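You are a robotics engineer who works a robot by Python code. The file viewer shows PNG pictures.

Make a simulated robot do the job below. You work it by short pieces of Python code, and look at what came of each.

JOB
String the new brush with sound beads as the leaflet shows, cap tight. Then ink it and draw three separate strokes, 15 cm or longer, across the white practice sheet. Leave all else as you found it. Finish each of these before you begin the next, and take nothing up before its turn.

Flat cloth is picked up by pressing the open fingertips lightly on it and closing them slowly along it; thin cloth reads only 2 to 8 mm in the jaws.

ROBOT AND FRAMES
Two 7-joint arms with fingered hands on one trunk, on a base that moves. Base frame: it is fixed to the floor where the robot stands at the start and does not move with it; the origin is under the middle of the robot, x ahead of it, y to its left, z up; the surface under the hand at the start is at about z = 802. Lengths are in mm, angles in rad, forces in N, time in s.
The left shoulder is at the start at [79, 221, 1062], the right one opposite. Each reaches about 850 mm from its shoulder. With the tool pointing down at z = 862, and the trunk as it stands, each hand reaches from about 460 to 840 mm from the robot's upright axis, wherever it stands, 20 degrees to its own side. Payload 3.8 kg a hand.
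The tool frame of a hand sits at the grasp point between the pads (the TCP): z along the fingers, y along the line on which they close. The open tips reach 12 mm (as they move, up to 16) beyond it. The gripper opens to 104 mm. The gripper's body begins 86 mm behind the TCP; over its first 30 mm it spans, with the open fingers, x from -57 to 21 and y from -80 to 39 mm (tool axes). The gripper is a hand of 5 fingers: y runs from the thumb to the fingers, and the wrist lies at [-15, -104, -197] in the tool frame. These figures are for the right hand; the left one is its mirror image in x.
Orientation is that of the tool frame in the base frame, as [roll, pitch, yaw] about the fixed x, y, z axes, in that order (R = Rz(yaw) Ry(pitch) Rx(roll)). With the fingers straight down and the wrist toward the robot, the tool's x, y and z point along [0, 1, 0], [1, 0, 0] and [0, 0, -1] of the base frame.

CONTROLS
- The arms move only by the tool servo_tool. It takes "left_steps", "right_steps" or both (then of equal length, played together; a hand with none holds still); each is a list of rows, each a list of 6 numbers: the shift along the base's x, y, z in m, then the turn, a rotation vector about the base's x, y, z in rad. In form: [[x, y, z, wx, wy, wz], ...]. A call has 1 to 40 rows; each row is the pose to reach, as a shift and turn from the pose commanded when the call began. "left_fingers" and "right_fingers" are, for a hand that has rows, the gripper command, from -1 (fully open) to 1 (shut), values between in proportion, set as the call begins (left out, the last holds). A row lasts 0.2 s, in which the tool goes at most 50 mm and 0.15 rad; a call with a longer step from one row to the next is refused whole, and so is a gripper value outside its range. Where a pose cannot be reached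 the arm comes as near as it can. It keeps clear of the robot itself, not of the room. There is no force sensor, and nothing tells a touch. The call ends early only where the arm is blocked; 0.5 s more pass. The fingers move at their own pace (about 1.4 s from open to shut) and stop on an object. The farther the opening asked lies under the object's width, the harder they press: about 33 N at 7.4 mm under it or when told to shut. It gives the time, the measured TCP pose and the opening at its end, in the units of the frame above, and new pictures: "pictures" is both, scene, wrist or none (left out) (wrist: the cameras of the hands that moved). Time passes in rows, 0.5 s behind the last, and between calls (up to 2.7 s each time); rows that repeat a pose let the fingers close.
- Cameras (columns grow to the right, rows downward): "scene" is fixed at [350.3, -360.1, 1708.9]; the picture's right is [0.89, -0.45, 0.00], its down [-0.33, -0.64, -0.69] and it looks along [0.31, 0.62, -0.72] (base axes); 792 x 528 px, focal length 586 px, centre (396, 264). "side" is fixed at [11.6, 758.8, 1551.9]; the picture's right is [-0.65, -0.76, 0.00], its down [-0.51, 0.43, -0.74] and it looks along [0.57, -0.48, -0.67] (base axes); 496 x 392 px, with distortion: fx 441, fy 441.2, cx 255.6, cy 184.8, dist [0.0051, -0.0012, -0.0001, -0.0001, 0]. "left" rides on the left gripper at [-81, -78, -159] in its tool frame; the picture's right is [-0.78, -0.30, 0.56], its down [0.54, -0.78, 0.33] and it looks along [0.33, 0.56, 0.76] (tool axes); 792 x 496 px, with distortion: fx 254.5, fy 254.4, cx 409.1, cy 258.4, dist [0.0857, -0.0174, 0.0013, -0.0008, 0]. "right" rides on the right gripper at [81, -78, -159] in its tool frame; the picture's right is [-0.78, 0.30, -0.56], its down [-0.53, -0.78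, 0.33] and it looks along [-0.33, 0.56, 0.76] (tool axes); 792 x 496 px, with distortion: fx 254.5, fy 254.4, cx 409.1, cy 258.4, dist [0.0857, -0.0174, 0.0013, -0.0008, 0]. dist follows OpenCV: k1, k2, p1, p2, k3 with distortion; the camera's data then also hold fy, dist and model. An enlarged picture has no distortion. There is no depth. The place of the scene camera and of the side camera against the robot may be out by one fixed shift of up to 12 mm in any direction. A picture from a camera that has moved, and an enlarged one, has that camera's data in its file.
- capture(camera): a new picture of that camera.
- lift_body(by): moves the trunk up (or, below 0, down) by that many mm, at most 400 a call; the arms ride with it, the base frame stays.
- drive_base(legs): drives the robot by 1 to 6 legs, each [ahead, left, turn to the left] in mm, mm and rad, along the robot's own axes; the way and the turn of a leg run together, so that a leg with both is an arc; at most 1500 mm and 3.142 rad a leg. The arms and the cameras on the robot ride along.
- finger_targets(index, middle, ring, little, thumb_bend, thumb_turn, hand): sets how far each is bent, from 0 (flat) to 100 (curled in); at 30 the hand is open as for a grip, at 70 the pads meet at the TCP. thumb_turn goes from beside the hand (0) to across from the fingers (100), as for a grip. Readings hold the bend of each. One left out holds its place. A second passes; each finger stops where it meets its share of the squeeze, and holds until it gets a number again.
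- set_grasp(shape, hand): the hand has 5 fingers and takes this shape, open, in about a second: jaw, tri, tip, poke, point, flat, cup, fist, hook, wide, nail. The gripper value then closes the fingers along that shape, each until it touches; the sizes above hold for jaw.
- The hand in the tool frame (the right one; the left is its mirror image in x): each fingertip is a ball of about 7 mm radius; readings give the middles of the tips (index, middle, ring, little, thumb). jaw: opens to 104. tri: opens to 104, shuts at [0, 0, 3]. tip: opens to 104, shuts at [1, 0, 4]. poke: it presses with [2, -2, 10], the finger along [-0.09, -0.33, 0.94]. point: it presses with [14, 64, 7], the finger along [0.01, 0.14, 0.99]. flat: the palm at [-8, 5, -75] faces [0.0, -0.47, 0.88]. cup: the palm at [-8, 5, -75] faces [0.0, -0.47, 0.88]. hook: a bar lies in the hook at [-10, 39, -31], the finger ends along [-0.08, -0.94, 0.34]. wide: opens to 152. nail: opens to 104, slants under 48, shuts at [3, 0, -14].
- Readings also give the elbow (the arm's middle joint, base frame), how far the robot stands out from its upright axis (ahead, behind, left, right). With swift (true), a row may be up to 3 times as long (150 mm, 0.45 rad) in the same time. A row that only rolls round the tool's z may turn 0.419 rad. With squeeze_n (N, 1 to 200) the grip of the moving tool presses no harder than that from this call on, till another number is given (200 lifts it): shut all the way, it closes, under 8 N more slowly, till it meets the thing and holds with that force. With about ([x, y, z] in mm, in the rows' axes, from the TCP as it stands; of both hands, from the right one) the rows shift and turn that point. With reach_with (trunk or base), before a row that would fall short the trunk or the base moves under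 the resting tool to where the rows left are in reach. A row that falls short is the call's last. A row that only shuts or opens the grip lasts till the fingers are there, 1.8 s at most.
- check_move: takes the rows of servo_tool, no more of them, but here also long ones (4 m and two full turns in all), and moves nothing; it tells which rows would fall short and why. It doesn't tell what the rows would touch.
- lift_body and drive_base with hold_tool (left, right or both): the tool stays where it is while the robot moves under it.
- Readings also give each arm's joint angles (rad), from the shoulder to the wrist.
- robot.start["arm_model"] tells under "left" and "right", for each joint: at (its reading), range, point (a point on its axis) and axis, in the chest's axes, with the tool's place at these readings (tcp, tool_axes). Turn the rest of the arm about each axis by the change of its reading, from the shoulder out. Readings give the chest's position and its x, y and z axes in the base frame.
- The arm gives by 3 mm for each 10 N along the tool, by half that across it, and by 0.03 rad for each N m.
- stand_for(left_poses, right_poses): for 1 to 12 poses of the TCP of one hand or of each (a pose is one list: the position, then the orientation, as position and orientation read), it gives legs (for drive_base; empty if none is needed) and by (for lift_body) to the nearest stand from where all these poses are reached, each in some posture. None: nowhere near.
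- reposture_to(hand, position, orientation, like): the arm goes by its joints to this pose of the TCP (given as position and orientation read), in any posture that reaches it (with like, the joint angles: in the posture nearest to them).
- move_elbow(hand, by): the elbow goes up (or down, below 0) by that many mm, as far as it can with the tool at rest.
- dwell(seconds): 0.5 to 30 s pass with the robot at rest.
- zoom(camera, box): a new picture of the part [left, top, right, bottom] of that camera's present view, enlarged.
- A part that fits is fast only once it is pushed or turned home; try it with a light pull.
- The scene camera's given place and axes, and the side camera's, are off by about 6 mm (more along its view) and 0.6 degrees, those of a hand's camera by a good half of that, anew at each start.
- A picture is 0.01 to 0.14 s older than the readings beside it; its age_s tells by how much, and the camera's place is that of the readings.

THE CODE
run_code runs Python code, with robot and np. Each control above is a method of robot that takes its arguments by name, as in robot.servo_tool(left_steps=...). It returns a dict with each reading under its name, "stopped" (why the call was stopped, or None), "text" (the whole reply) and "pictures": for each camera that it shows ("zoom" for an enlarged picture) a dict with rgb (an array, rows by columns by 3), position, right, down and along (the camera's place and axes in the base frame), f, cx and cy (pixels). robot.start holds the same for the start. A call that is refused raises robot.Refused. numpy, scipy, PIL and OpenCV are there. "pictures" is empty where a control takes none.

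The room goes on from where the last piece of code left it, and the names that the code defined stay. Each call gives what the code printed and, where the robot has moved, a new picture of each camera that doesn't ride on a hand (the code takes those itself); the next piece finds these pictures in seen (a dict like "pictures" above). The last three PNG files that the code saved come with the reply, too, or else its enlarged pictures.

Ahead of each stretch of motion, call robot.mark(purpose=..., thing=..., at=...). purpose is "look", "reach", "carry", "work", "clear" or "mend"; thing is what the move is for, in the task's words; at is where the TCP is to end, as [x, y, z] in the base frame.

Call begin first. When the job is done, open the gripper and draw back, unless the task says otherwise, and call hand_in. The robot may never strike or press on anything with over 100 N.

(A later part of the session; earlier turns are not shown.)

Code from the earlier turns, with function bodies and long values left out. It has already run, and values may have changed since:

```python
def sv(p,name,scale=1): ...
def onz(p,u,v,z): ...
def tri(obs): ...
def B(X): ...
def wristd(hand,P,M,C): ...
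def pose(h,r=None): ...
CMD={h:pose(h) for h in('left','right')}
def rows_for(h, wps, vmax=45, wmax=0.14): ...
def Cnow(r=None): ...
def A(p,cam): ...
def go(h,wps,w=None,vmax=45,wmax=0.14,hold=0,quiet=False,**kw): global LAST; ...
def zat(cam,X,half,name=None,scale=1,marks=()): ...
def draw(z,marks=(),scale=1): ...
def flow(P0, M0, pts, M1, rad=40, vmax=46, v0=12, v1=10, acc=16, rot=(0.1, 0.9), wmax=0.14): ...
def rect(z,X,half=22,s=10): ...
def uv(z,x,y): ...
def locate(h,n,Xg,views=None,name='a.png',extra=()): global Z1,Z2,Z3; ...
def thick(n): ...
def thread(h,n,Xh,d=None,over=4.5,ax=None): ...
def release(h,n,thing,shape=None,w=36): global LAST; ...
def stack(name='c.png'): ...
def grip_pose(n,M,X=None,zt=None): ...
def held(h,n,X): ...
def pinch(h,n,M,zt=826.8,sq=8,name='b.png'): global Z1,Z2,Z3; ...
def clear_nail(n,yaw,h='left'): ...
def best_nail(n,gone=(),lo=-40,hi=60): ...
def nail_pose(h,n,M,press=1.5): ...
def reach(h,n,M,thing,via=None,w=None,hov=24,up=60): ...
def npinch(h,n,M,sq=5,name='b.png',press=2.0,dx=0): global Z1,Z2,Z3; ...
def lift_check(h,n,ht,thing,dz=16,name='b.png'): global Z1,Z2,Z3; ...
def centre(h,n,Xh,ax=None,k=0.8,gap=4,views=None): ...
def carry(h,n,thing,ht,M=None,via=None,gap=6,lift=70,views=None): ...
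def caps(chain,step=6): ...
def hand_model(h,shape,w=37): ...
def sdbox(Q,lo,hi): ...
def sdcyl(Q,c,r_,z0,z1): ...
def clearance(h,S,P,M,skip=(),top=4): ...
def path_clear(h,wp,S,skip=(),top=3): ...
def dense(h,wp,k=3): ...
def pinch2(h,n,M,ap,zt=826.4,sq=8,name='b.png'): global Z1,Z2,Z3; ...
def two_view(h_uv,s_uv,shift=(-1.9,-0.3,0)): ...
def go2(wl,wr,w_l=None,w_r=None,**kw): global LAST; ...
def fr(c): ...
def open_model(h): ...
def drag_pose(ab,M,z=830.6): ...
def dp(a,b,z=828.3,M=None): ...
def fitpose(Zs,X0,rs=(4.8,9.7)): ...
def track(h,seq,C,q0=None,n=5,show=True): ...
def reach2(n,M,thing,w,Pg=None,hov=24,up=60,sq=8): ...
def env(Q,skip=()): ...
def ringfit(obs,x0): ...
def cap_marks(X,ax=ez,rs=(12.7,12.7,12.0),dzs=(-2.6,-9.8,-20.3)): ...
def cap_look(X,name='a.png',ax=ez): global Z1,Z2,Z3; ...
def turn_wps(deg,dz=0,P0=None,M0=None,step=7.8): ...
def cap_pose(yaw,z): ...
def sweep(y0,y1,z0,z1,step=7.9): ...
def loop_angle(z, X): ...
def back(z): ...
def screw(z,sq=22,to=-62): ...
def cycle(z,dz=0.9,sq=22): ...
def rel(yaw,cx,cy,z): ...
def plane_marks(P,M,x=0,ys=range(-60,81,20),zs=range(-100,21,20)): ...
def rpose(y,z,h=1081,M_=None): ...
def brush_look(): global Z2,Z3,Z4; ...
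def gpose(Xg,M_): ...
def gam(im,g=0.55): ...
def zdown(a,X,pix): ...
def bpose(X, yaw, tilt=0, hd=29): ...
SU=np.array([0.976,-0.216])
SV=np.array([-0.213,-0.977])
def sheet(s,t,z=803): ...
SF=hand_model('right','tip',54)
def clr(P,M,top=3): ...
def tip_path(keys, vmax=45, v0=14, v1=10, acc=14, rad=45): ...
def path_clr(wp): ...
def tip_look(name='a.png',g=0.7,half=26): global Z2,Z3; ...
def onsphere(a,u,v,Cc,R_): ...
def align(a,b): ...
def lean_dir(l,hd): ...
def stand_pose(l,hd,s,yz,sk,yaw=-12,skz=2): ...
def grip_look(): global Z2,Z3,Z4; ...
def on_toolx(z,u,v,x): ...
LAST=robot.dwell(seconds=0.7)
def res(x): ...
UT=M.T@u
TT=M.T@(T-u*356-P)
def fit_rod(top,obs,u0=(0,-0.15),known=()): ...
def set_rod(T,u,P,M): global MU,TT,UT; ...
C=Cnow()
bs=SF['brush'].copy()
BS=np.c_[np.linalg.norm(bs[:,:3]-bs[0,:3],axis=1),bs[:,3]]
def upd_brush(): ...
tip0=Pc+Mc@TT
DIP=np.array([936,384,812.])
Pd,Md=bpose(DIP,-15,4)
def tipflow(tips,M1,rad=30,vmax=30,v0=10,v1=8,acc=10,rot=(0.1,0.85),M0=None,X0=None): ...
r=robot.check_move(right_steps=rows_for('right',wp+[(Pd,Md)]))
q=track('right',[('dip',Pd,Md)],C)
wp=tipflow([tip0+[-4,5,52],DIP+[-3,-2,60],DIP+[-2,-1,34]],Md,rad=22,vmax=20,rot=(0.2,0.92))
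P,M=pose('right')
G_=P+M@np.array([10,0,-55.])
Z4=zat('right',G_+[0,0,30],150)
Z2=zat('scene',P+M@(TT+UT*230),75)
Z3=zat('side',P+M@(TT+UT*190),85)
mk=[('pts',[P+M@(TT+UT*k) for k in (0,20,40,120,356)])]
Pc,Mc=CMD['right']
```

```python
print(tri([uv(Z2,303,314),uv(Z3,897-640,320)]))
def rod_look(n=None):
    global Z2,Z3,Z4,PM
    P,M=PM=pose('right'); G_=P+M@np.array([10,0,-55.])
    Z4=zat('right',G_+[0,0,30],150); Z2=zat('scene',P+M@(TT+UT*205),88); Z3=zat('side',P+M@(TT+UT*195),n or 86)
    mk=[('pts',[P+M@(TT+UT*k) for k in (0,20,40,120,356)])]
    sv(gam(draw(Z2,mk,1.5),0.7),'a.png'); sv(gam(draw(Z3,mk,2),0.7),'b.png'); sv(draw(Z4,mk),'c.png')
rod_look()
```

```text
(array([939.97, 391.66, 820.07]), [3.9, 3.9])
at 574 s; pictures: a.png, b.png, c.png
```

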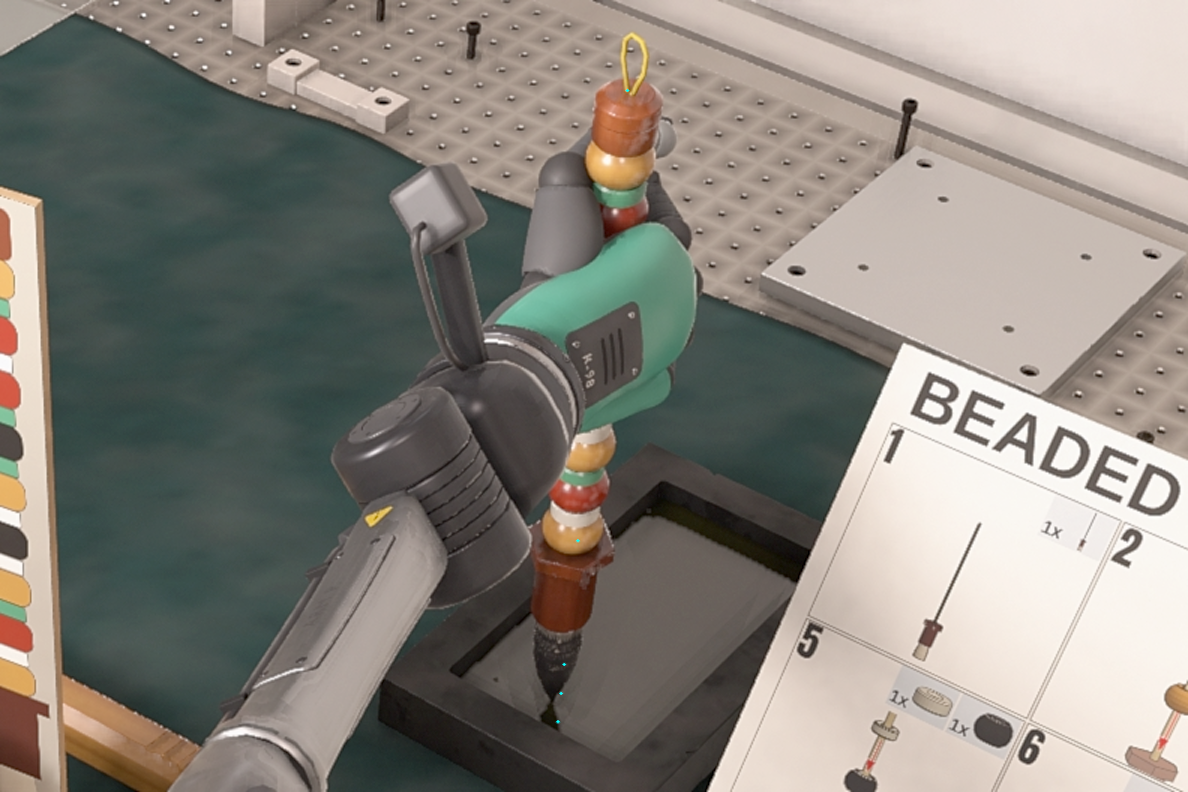

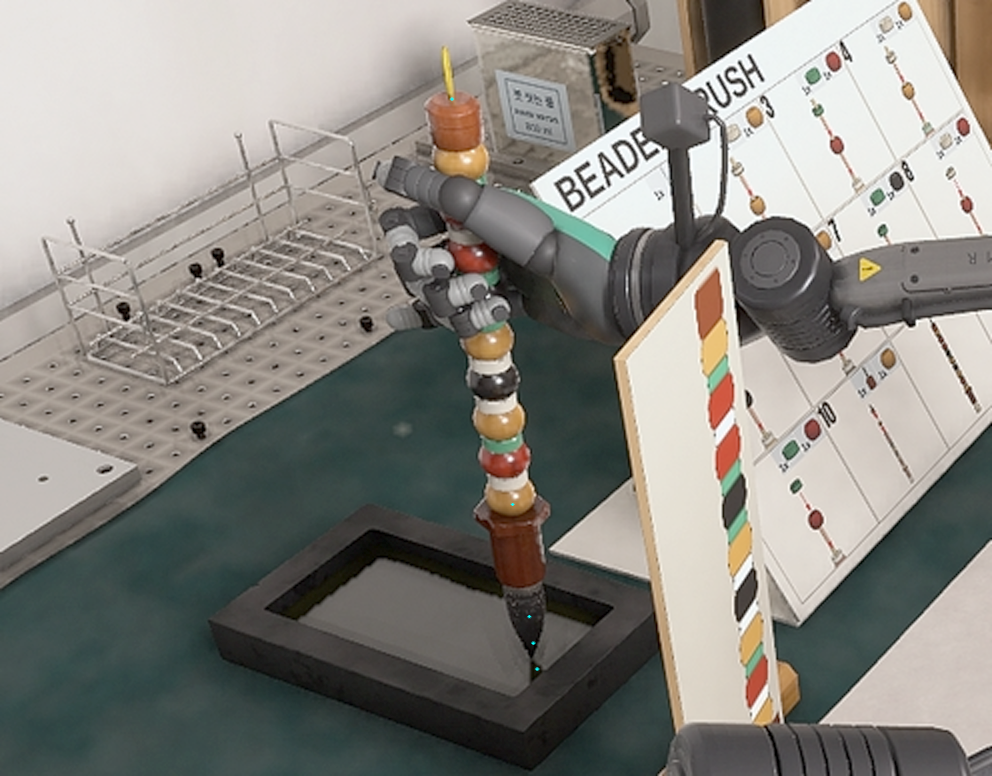

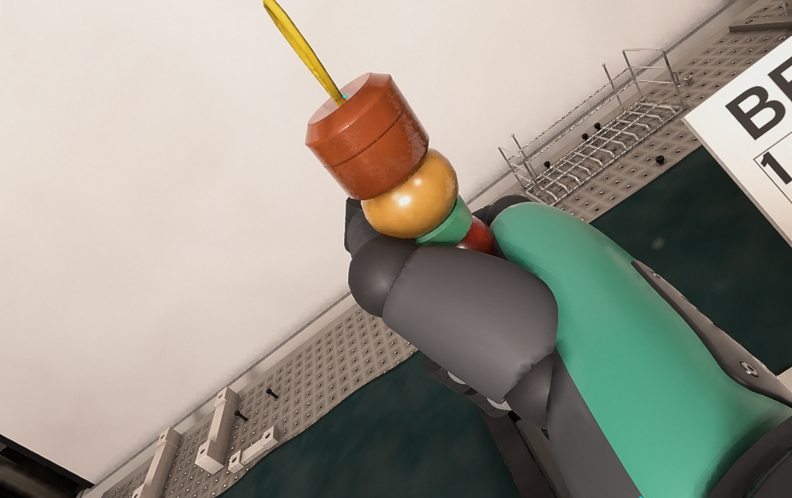

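```python
def stroke(s,y0,y1,t0=16,t1=212,z=796.,v=16):
    ts=np.linspace(t0+8,t1-6,int(np.ceil((t1-t0-14)/v))+1); yw=lambda t: y0+(y1-y0)*(t-t0)/(t1-t0)
    K=[(t0+3,z+10)]+[(t,z) for t in ts]+[(t1,z+12),(t1+2,z+30)]
    return [(*bpose(sheet(s,t,zz),yw(t)),50) for t,zz in K]
C=Cnow(); X0=CMD['right'][0]+CMD['right'][1]@TT
y0,y1=15,27
wpA=tip_path([(X0,-15,4),(X0+[0,0,62],-15,4),(sheet(88,10,868),y0-2,0),(sheet(85,16,818),y0,0)],vmax=34,v0=12,v1=12,acc=11,rad=38)
wpS=stroke(85,y0,y1)
print(len(wpA),len(wpS),path_clr(wpA),path_clr(wpA[-1:]+wpS)[:3])
for p,m,_ in wpA: print((p+m@TT).round(),B(p+m@TT).round(),clr(p,m,2))
for p,m,_ in wpS[::3]: print((p+m@TT).round(),B(p+m@TT).round(),clr(p,m,3))
print(robot.check_move(right_steps=rows_for('right',wpA+wpS))['text'])
q=track('right',[(str(i),p,m) for i,(p,m,_) in enumerate(wpA+wpS)][::3],C)
```

```text
10 16 [(16.4, 'brush', 'rim', 0), (17.8, 'brush', 'rim', 1), (20.1, 'brush', 'bar', 19), (21.4, 'brush', 'bar', 18)] [(15.1, 'brush', 'bar', 0), (18.7, 'thumb', 'card', 8), (19.7, 'thumb', 'card', 9)]
[936. 384. 824.] [211. 304. 824.] [(17.8, 'brush', 'rim'), (74.8, 'curl', 'leaflet edge')]
[935. 384. 846.] [211. 303. 846.] [(27.3, 'brush', 'rim'), (79.5, 'curl', 'leaflet edge')]
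[917. 376. 871.] [208. 284. 871.] [(34.7, 'brush', 'rim'), (89.4, 'brush', 'leaflet edge')]
[887. 362. 872.] [201. 251. 872.] [(35.9, 'brush', 'rim'), (77.6, 'brush', 'bar')]
[857. 349. 871.] [195. 219. 871.] [(50.1, 'brush', 'rim'), (52.5, 'brush', 'bar')]
[827. 336. 870.] [189. 186. 870.] [(40.5, 'brush', 'bar'), (76.7, 'brush', 'rim')]
[797. 322. 868.] [183. 154. 868.] [(38.8, 'brush', 'bar'), (57.7, 'thumb', 'card')]
[772. 313. 851.] [177. 128. 851.] [(29.1, 'brush', 'bar'), (39.0, 'thumb', 'card')]
[765. 311. 830.] [175. 122. 830.] [(23.5, 'brush', 'bar'), (33.4, 'thumb', 'card')]
[764. 311. 818.] [174. 121. 818.] [(20.1, 'brush', 'bar'), (31.7, 'thumb', 'card')]
[761. 310. 806.] [173. 118. 806.] [(21.0, 'brush', 'bar'), (29.4, 'thumb', 'card'), (72.3, 'index', 'card')]
[728. 297. 796.] [165.  83. 796.] [(19.7, 'thumb', 'card'), (54.3, 'brush', 'bar'), (56.4, 'index', 'card')]
[686. 280. 796.] [156.  39. 796.] [(50.9, 'index', 'card'), (54.8, 'thumb', 'card'), (56.4, 'curl', 'card')]
[644. 262. 796.] [146.  -6. 796.] [(65.2, 'index', 'card'), (66.9, 'curl', 'card'), (69.9, 'brush', 'board')]
[602. 245. 796.] [136. -50. 796.] [(60.4, 'brush', 'board'), (78.9, 'brush', 'tray'), (88.9, 'brush', 'block')]
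[581. 236. 826.] [131. -73. 826.] [(61.8, 'brush', 'board'), (77.5, 'brush', 'tray'), (91.3, 'brush', 'block')]
every row is in reach
right fingertips at the last pose, as now bent (base frame): [[565.0, 255.0, 1102.0], [566.0, 240.0, 1090.0], [568.0, 231.0, 1076.0], [597.0, 293.0, 1049.0], [591.0, 282.0, 1135.0]]
0 598 err 0.0 [ 2.18  0.19 -2.4   0.75 -0.14 -0.12 -2.41] margin 0.16 elbow [ 521.   78. 1140.]
3 561 err 0.0 [ 2.4   0.36 -2.39  1.09 -0.4  -0.09 -2.2 ] margin 0.17 elbow [ 509.   20. 1193.]
6 500 err 0.0 [ 2.28  0.78 -1.96  1.47 -0.84  0.15 -2.2 ] margin 0.6 elbow [ 511.  -88. 1150.]
9 472 err 0.0 [ 1.96  0.92 -1.63  1.62 -1.1   0.23 -2.17] margin 0.83 elbow [ 513. -118. 1086.]
12 450 err 0.0 [ 1.75  0.98 -1.41  1.72 -1.32  0.28 -2.06] margin 0.79 elbow [ 506. -134. 1051.]
15 411 err 0.0 [ 1.57  1.08 -1.2   1.89 -1.44  0.34 -1.98] margin 0.62 elbow [ 488. -160. 1029.]
18 373 err 0.0 [ 1.39  1.17 -1.01  2.05 -1.45  0.38 -1.97] margin 0.46 elbow [ 468. -184. 1016.]
21 335 err 0.0 [ 1.21  1.27 -0.84  2.2  -1.4   0.39 -2.  ] margin 0.31 elbow [ 444. -208. 1014.]
24 306 err 0.0 [ 1.08  1.35 -0.67  2.31 -1.31  0.4  -2.03] margin 0.2 elbow [ 425. -226. 1021.]
at 578 s; pictures: scene, side
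```

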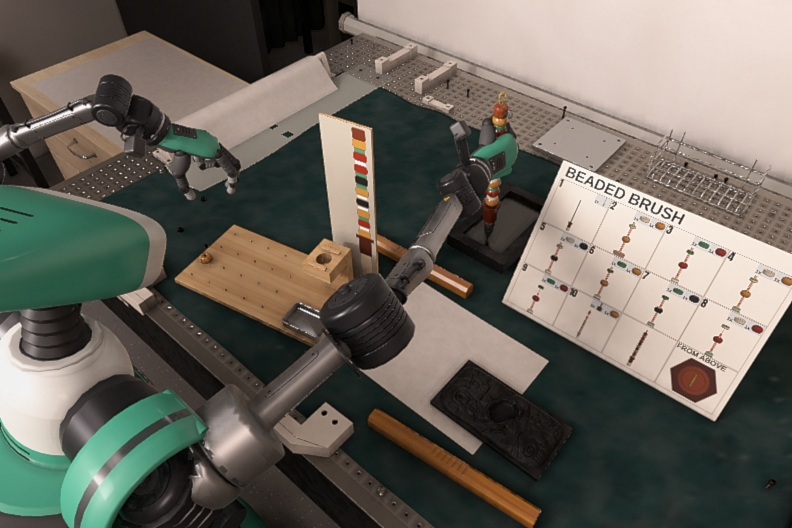

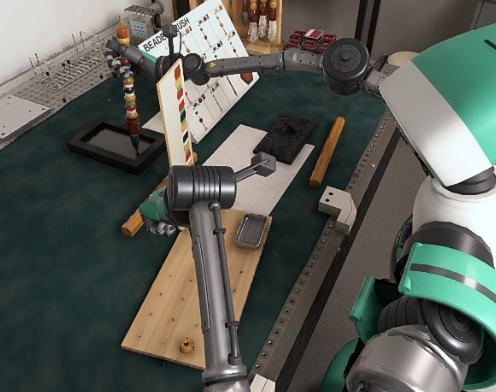

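```python
def seg(a,b,r,n=6): return np.c_[np.linspace(a,b,n),np.full(n,r)]
SF['thumb']=np.vstack([seg((18,-32,-95),(36,2,-58),16),seg((36,2,-58),(37,40,-42),11)])
SF['little']=seg((-43,45,-65),(-43,42,-12),10)
wpA=tip_path([(X0,-15,4),(X0+[0,0,62],-15,4),(sheet(92,10,868),y0-2,0),(sheet(90,18,818),y0,0)],vmax=32,v0=12,v1=12,acc=10,rad=38)
wpS=stroke(90,y0,y1,t0=18,t1=214)
print(path_clr(wpA+wpS))
robot.mark(purpose='work',thing='first stroke on the practice sheet',at=[float(x) for x in wpS[-1][0]])
go('right',wpA+wpS); print(LAST['right_bend'],LAST['right_elbow'])
mk=[('pts',[sheet(90,t) for t in (18,214)])]
Zs=zat('side',sheet(120,120),50); Zc=zat('scene',sheet(120,120),80)
sv(draw(Zs,mk,2),'a.png'); sv(draw(Zc,mk,1.3),'b.png')
P,M=pose('right'); Z4=zat('right',P+M@np.array([10,0,-55.])+[0,0,30],150); sv(draw(Z4,[('pts',[P+M@(TT+UT*356)])]),'c.png')
```

```text
[(16.3, 'brush', 'rim', 0), (17.7, 'brush', 'rim', 1), (21.0, 'brush', 'rim', 2), (22.1, 'brush', 'bar', 21)]
right t 584.3 B [  71.19  -71.19 1084.4 ] W [ 547.8  287.  1084.4] open 34.0 tips [5.7, -1.4, -46.3] [36.4, 37.3, -42.4] q [2.391, 1.428, -1.998, 2.306, -0.901, 0.262, -2.302] stop None
[91.0, 99.0, 99.0, 45.0, 100.0, 21.0] [413.5, -235.9, 1092.1]
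at 588 s; pictures: scene, side, a.png, b.png, c.png
```

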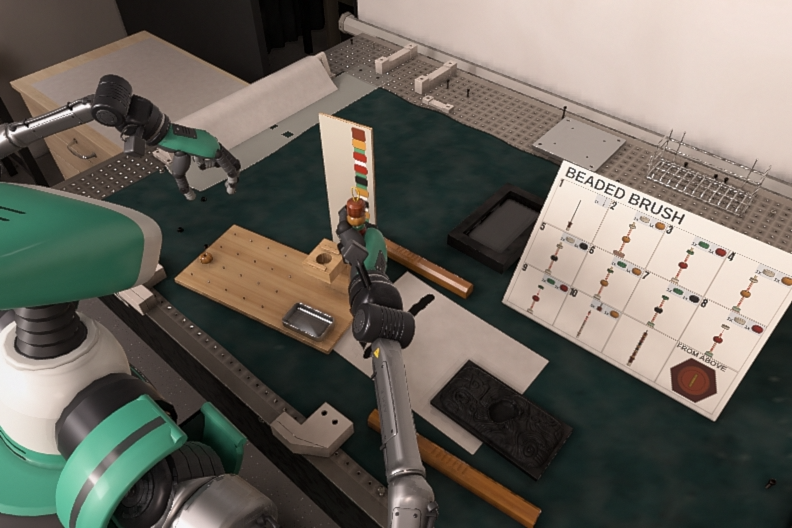

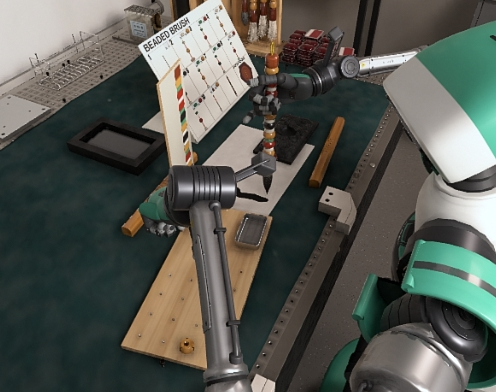

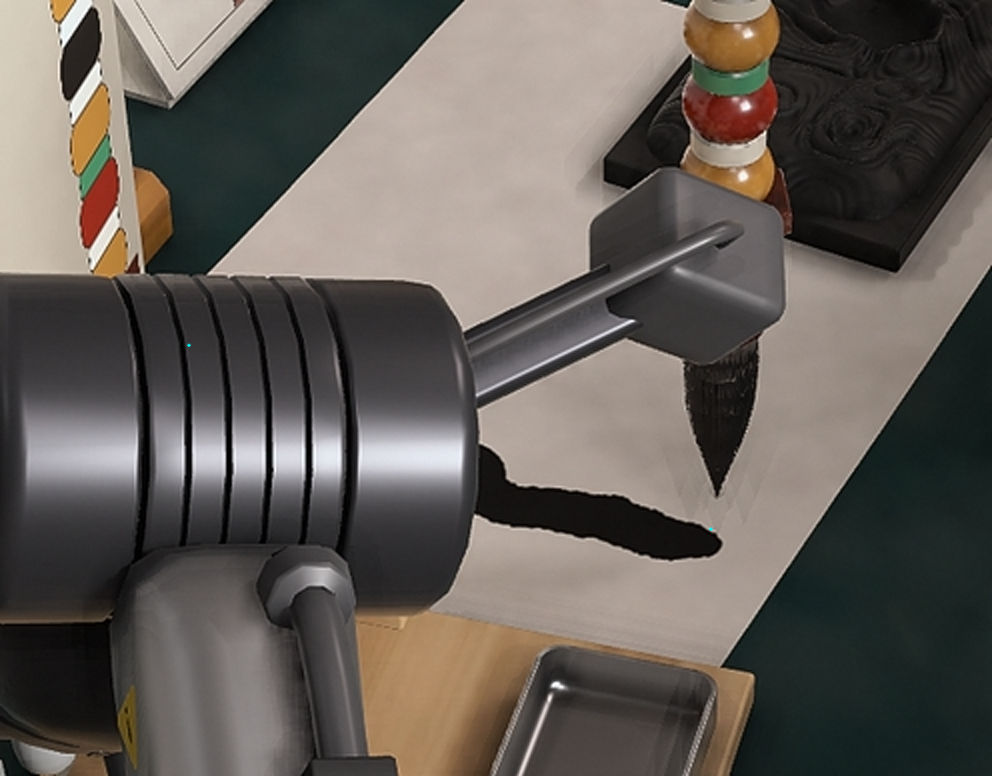

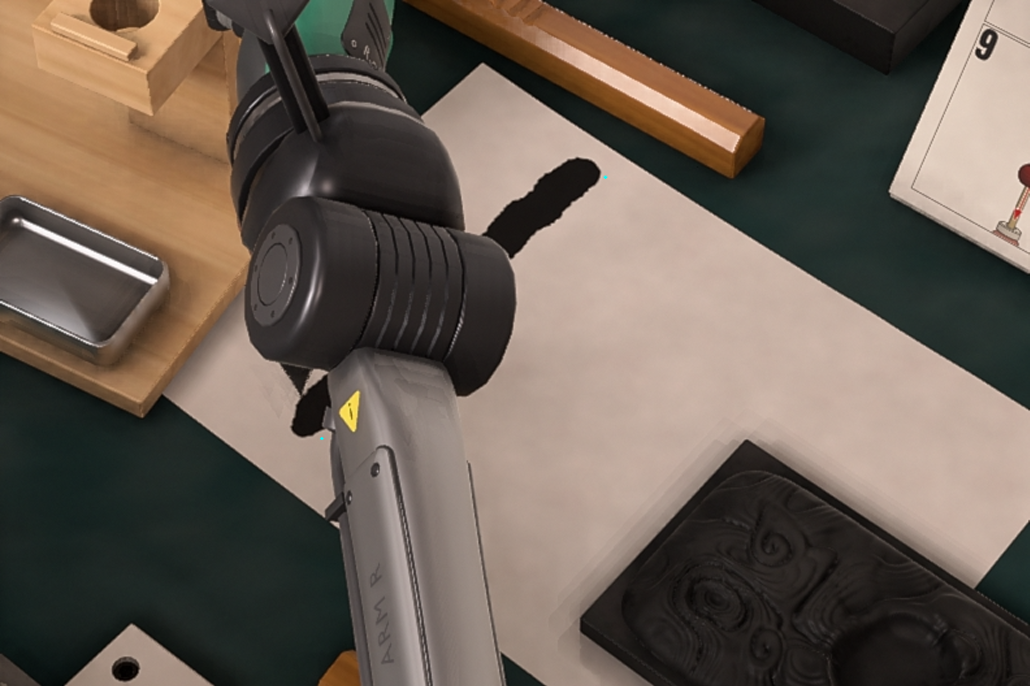

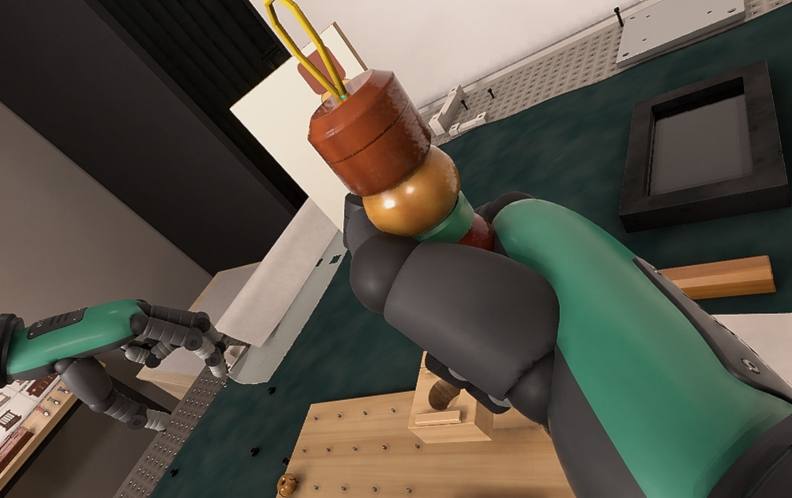

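```python
X0=CMD['right'][0]+CMD['right'][1]@TT
ya,yb=14,24
wpA=tip_path([(X0,y1,0),(sheet(102,175,842),y1-2,0),(sheet(138,26,842),ya,0),(sheet(142,18,818),ya,0)],vmax=32,v0=12,v1=12,acc=10,rad=30)
wpS=stroke(142,ya,yb,t0=18,t1=214,z=797,v=15)
print(len(wpA+wpS),path_clr(wpA+wpS))
r=robot.check_move(right_steps=rows_for('right',wpA+wpS)); print(r['text'])
if 'every row is in reach' in r['text'] and path_clr(wpA+wpS)[0][0]>12:
    robot.mark(purpose='work',thing='second stroke on the practice sheet',at=[float(x) for x in wpS[-1][0]])
    go('right',wpA+wpS); print(LAST['right_bend'],LAST['right_elbow'])
    mk=[('pts',[sheet(s,t) for t in (18,214) for s in (90,142,194)])]
    Zs=zat('side',sheet(120,120),50); Zc=zat('scene',sheet(120,120),80)
    sv(draw(Zs,mk,2),'a.png'); sv(draw(Zc,mk,1.3),'b.png')
    Zl=zat('left',sheet(140,120),70); sv(draw(Zl,mk,1.3),'c.png')
```

```text
26 [(23.0, 'brush', 'bar', 17), (23.5, 'brush', 'bar', 18), (24.1, 'brush', 'bar', 19), (25.5, 'brush', 'bar', 20)]
every row is in reach
right fingertips at the last pose, as now bent (base frame): [[586.0, 202.0, 1103.0], [585.0, 187.0, 1091.0], [587.0, 179.0, 1077.0], [620.0, 239.0, 1050.0], [613.0, 228.0, 1135.0]]
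right t 597.8 B [ 119.93  -80.45 1084.1 ] W [ 567.8  241.6 1084.1] open 34.6 tips [5.7, -1.4, -46.3] [36.4, 36.7, -43.5] q [2.058, 1.581, -1.663, 2.292, -0.805, 0.367, -2.447] stop None
[91.0, 99.0, 98.0, 45.0, 100.0, 21.0] [375.3, -257.2, 1071.6]
at 602 s; pictures: scene, side, a.png, b.png, c.png
```

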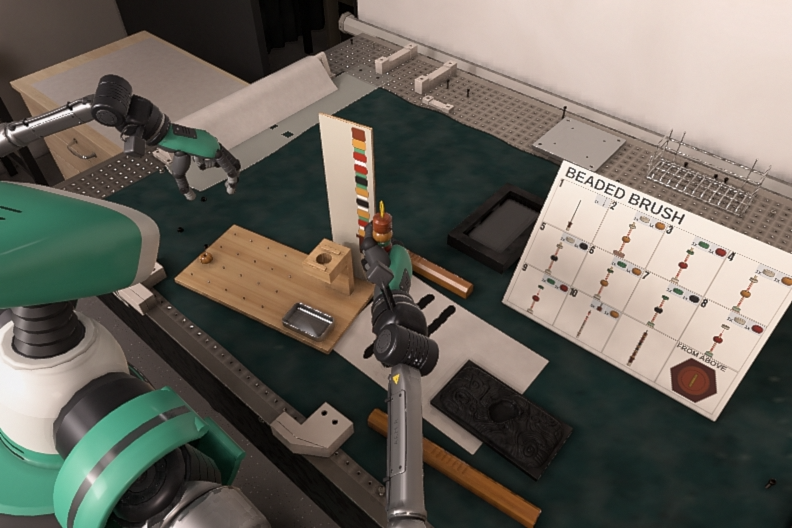

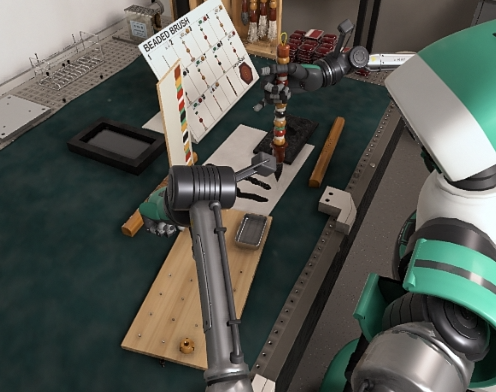

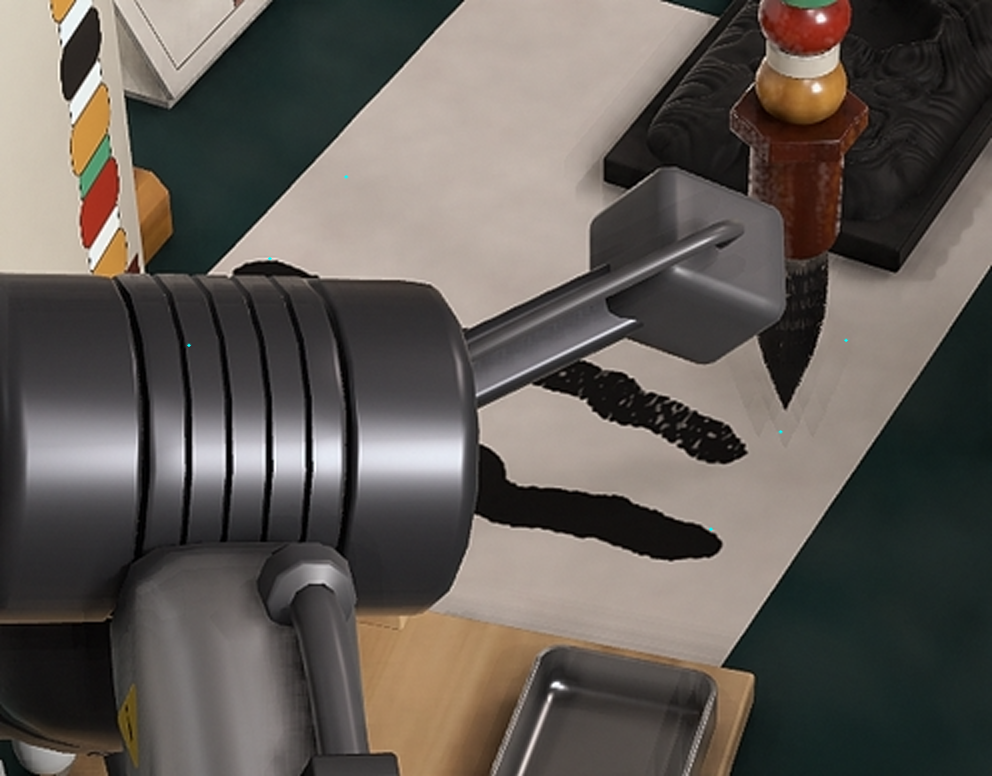

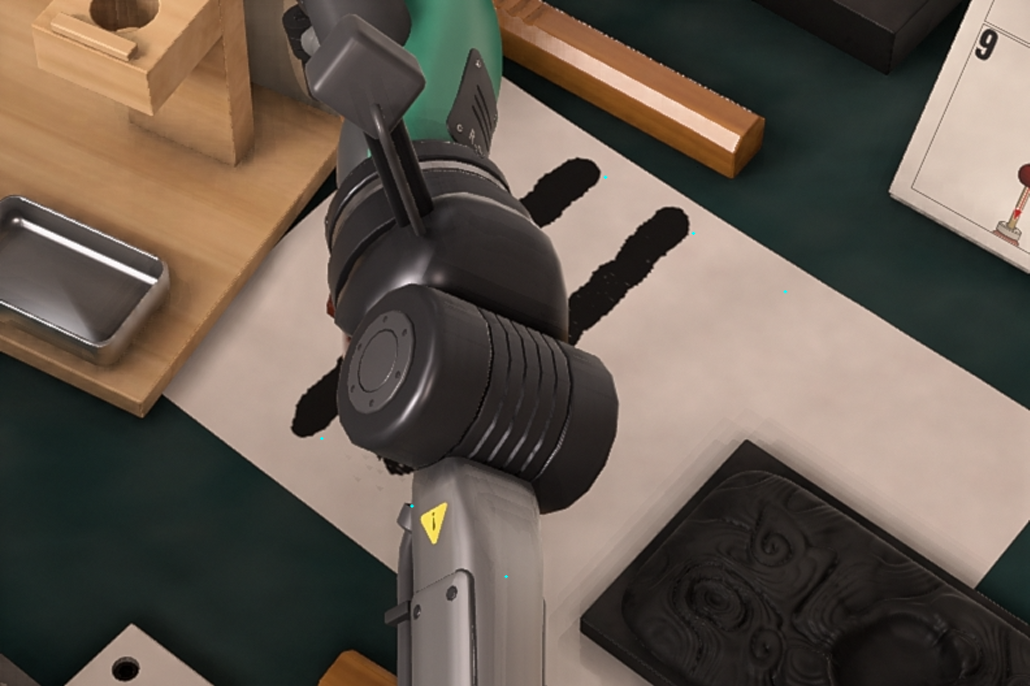

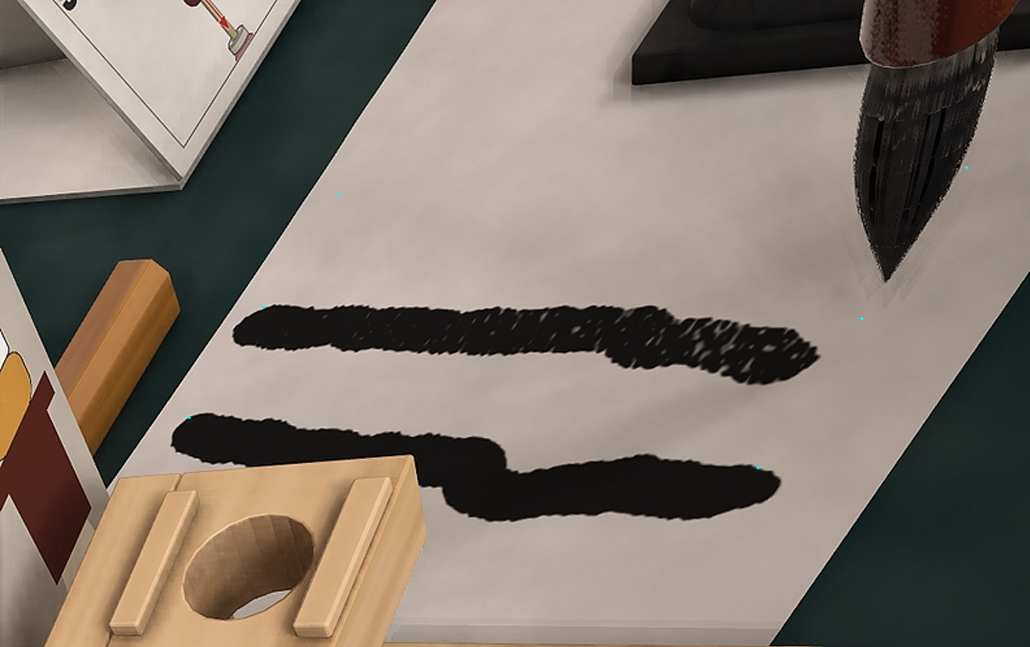

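```python
Xt,e=tri([(A(Zs,'side'),786/2,409/2),(A(Zl,'left'),886/1.3,282/1.3)]); P,M=pose('right'); print(Xt,e,P+M@TT,M.T@(Xt-P),TT)
def st(X): q=B(X)[:2]-[94.1,154.5]; return np.array([q@SU,q@SV])
al=A(Zl,'left')
for nm,pp in (('1',((172,440),(780,483))),('2',((233,334),(818,354)))):
    E=[onz(al,x/1.3,y/1.3,803) for x,y in pp]; print(nm,[st(x).round() for x in E],np.linalg.norm(E[0]-E[1]))
Zd=zat('left',sheet(130,170),28); sv(Zd['rgb'],'a.png',1.3)
X0=CMD['right'][0]+CMD['right'][1]@TT
DIP=np.array([936,381,811.])
wpD=tip_path([(X0,yb,0),(sheet(142,180,868),yb-2,0),(sheet(142,10,874),8,0),(DIP+[-3,-2,62],-15,4),(DIP,-15,4)],vmax=36,v0=12,v1=8,acc=10,rad=36)
print(len(wpD),path_clr(wpD)); print(robot.check_move(right_steps=rows_for('right',wpD))['text'])
for p,m,_ in wpD: print((p+m@TT).round(),clr(p,m,2))
```

```text
[587.17 195.27 831.02] [1.02, 1.02] [595.77 182.14 826.08] [-256.97  -16.27   16.59] [-265.86  -14.2     2.9 ]
1 [array([79., 17.]), array([ 86., 222.])] 204.8492009942426
2 [array([129.,  13.]), array([130., 210.])] 196.777886087223
16 [(13.6, 'brush', 'rim', 31), (14.4, 'brush', 'rim', 30), (15.0, 'brush', 'rim', 29), (16.7, 'brush', 'rim', 28)]
every row is in reach
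right fingertips at the last pose, as now bent (base frame): [[919.0, 395.0, 1088.0], [911.0, 384.0, 1074.0], [907.0, 377.0, 1060.0], [972.0, 404.0, 1038.0], [955.0, 398.0, 1122.0]]
[607. 186. 836.] [(81.7, 'brush', 'lid'), (118.9, 'brush', 'board')]
[620. 191. 850.] [(87.8, 'brush', 'lid'), (122.9, 'little', 'card')]
[645. 201. 865.] [(94.4, 'brush', 'lid'), (111.1, 'little', 'card')]
[676. 214. 870.] [(96.5, 'brush', 'lid'), (104.9, 'little', 'card')]
[707. 227. 871.] [(97.2, 'brush', 'lid'), (109.8, 'index', 'card')]
[739. 240. 872.] [(88.6, 'brush', 'bar'), (102.0, 'brush', 'lid')]
[770. 253. 873.] [(62.1, 'brush', 'bar'), (116.9, 'brush', 'lid')]
[800. 270. 874.] [(45.5, 'brush', 'bar'), (101.4, 'brush', 'leaflet edge')]
[827. 291. 874.] [(44.2, 'brush', 'bar'), (84.2, 'brush', 'leaflet edge')]
[853. 313. 874.] [(46.4, 'brush', 'bar'), (65.6, 'brush', 'rim')]
[879. 334. 873.] [(42.9, 'brush', 'rim'), (64.1, 'brush', 'bar')]
[906. 356. 873.] [(36.7, 'brush', 'rim'), (79.3, 'brush', 'leaflet edge')]
[929. 375. 861.] [(29.5, 'brush', 'rim'), (68.3, 'little', 'leaflet edge')]
[935. 380. 836.] [(20.4, 'brush', 'rim'), (63.6, 'little', 'leaflet edge')]
[936. 381. 819.] [(15.0, 'brush', 'rim'), (62.2, 'little', 'leaflet edge')]
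[936. 381. 811.] [(13.6, 'brush', 'rim'), (62.0, 'little', 'leaflet edge')]
at 607 s; pictures: scene, side, a.png
```

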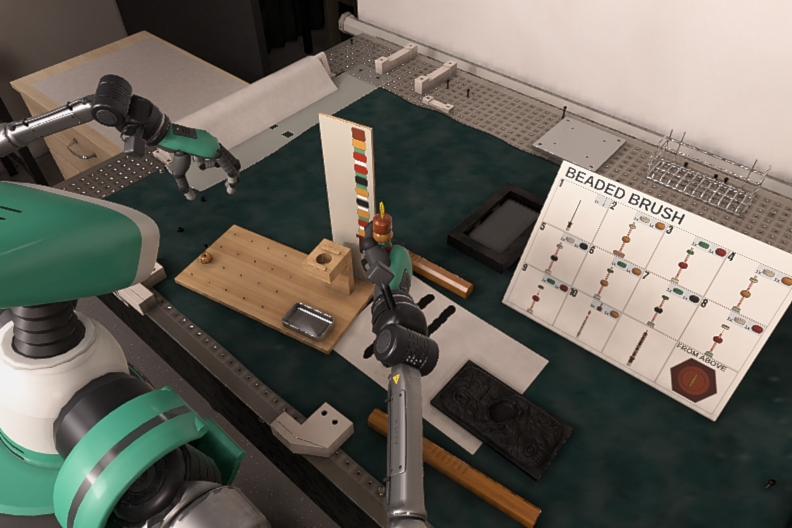

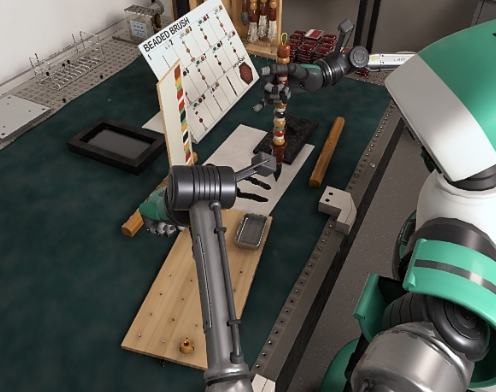

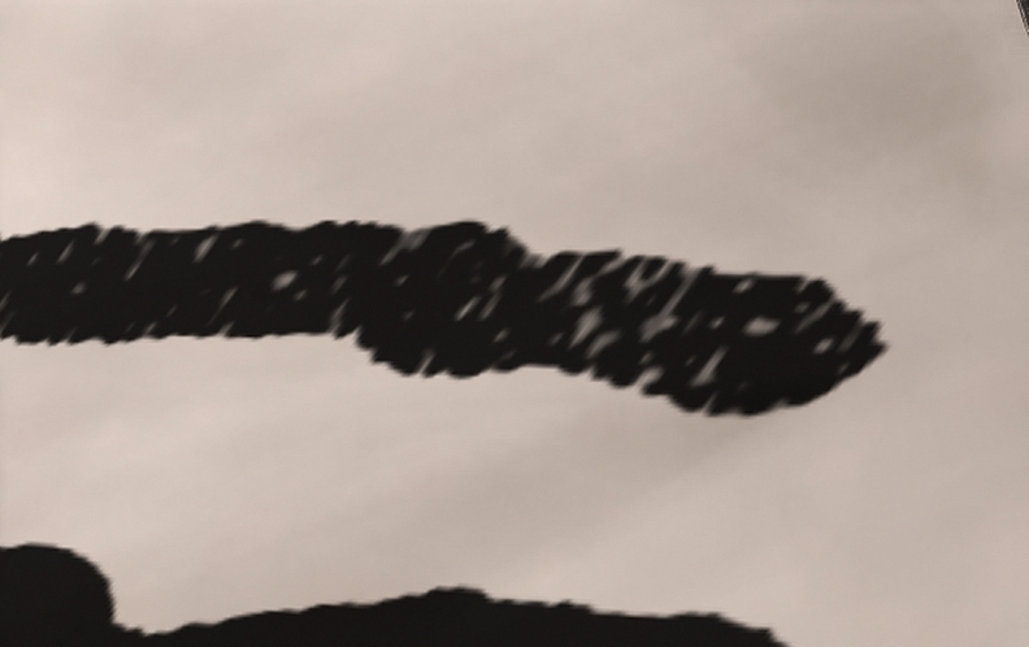

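```python
top_t=TT+UT*356
TT=np.array([-259,-15.5,12.]); UT=(top_t-TT)/np.linalg.norm(top_t-TT); upd_brush()
X0=CMD['right'][0]+CMD['right'][1]@TT
DIP=np.array([938,385,812.])
wpD=tip_path([(X0,yb,0),(sheet(138,180,868),yb-2,0),(sheet(136,10,874),8,0),(DIP+[-3,-2,62],-15,4),(DIP,-15,4)],vmax=34,v0=12,v1=8,acc=10,rad=36)
print(len(wpD),path_clr(wpD))
robot.mark(purpose='work',thing='ink the brush again',at=[float(x) for x in wpD[-1][0]])
go('right',wpD,hold=4); print(LAST['right_bend'],LAST['right_elbow'])
tip_look('a.png',0.6,26)
Zl=zat('left',sheet(140,120),70); sv(draw(Zl,[],1.3),'c.png')
P,M=pose('right'); Z4=zat('right',P+M@np.array([10,0,-55.])+[0,0,30],150); sv(draw(Z4,[('pts',[P+M@top_t])]),'b.png')
```

```text
16 [(16.7, 'brush', 'rim', 31), (17.6, 'brush', 'rim', 30), (18.3, 'brush', 'rim', 29), (20.3, 'brush', 'rim', 28)]
right t 612.0 B [ 170.01  326.68 1070.9 ] W [ 931.6  431.1 1070.9] open 33.9 tips [5.7, -1.4, -46.3] [36.9, 36.3, -42.3] q [2.128, 0.223, -2.356, 0.782, -0.215, -0.15, -2.389] stop None
[91.0, 99.0, 99.0, 45.0, 100.0, 21.0] [522.5, 70.1, 1140.4]
at 617 s; pictures: scene, side, a.png, c.png, b.png
```

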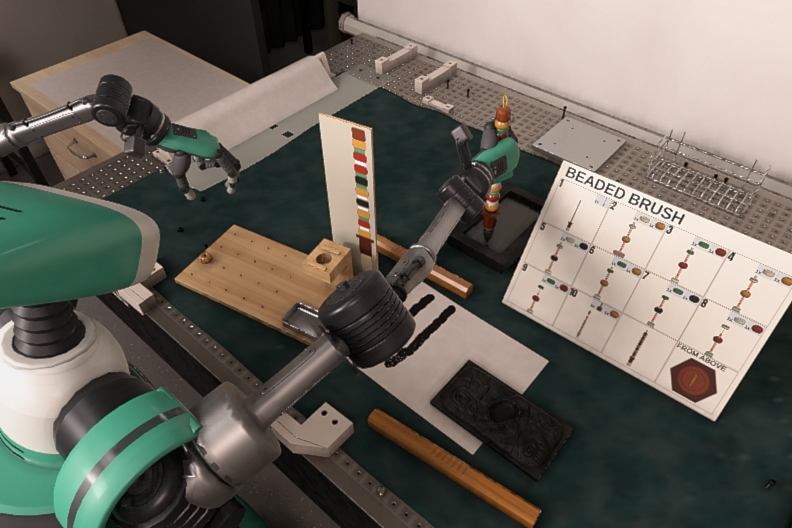

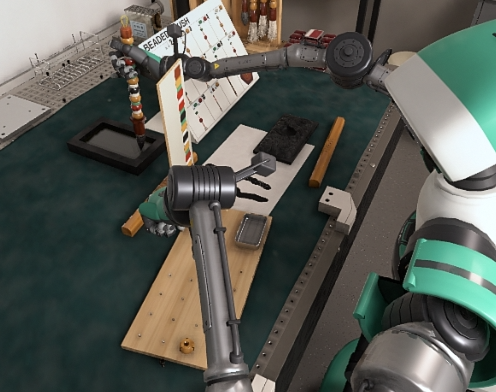

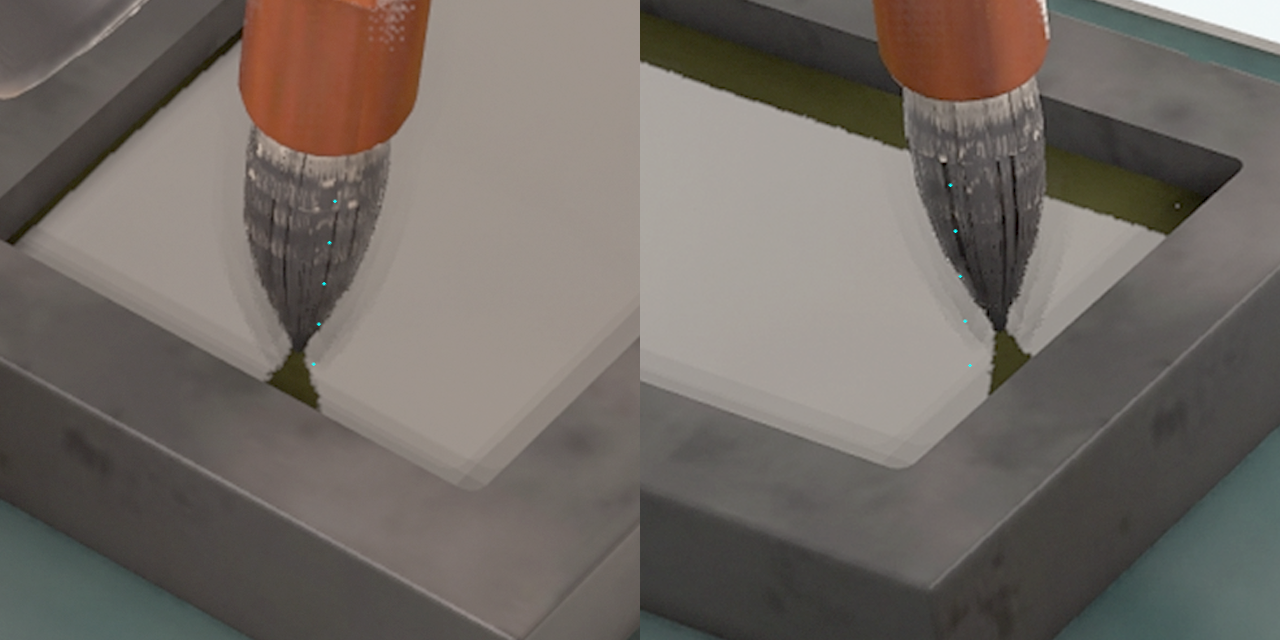

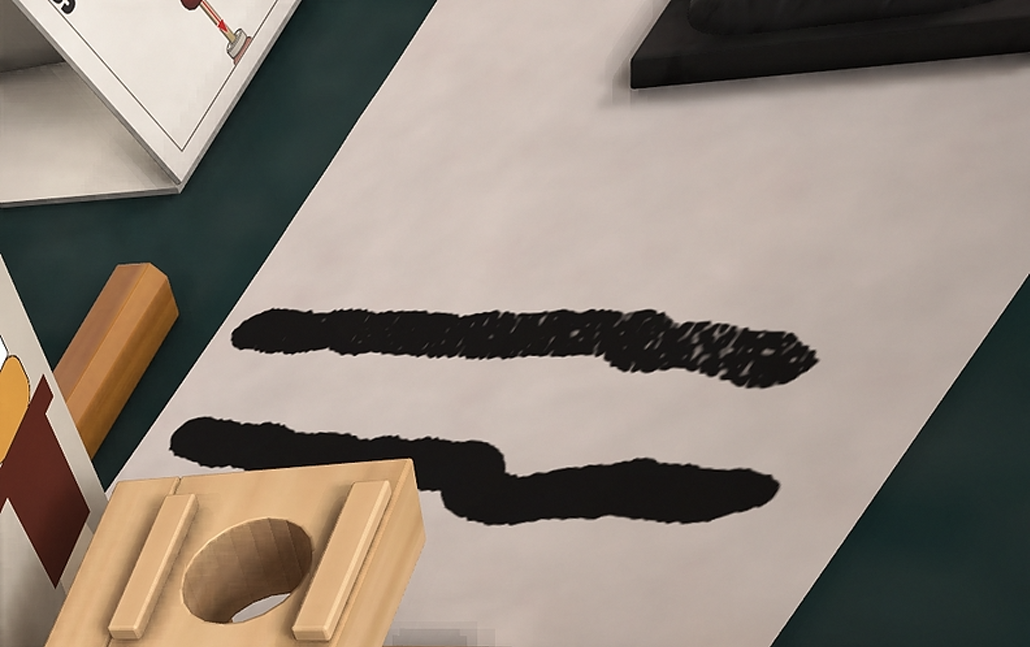

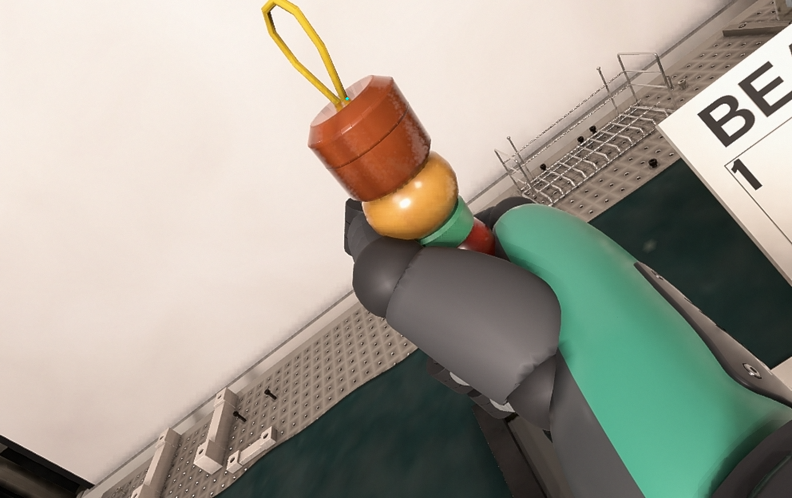

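```python
X0=CMD['right'][0]+CMD['right'][1]@TT
ya,yb=12,22
wpA=tip_path([(X0,-15,4),(X0+[2,1,64],-15,4),(sheet(120,-60,872),0,1),(sheet(184,8,866),ya-1,0),(sheet(187,20,818),ya,0)],vmax=32,v0=12,v1=12,acc=10,rad=36)
wpS=stroke(187,ya,yb,t0=20,t1=216,z=797.5,v=15)
print(len(wpA+wpS),path_clr(wpA+wpS))
r=robot.check_move(right_steps=rows_for('right',wpA+wpS)); print(r['text'])
if 'every row is in reach' in r['text'] and path_clr(wpA+wpS)[0][0]>12:
    robot.mark(purpose='work',thing='third stroke on the practice sheet',at=[float(x) for x in wpS[-1][0]])
    go('right',wpA+wpS); print(LAST['right_bend'],LAST['right_elbow'])
    mk=[('pts',[sheet(s,t) for t in (20,216) for s in (187,)])]
    Zs=zat('side',sheet(150,140,850),60); Zc=zat('scene',sheet(140,120),80)
    sv(draw(Zs,mk,2),'a.png'); sv(draw(Zc,mk,1.3),'b.png')
    Zl=zat('left',sheet(150,130),70); sv(draw(Zl,mk,1.3),'c.png')
```

```text
29 [(18.3, 'brush', 'rim', 0), (20.0, 'brush', 'rim', 1), (23.7, 'brush', 'rim', 2), (28.7, 'brush', 'lid', 50)]
every row is in reach
right fingertips at the last pose, as now bent (base frame): [[607.0, 151.0, 1100.0], [606.0, 136.0, 1087.0], [608.0, 126.0, 1073.0], [642.0, 186.0, 1047.0], [635.0, 176.0, 1131.0]]
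right t 627.4 B [ 172.4   -88.87 1080.6 ] W [ 590.6  193.6 1080.6] open 34.5 tips [5.7, -1.4, -46.3] [38.0, 37.3, -42.2] q [1.868, 1.7, -1.473, 2.238, -0.581, 0.464, -2.684] stop None
[91.0, 99.0, 99.0, 45.0, 100.0, 21.0] [349.1, -269.7, 1066.8]
at 631 s; pictures: scene, side, a.png, b.png, c.png
```

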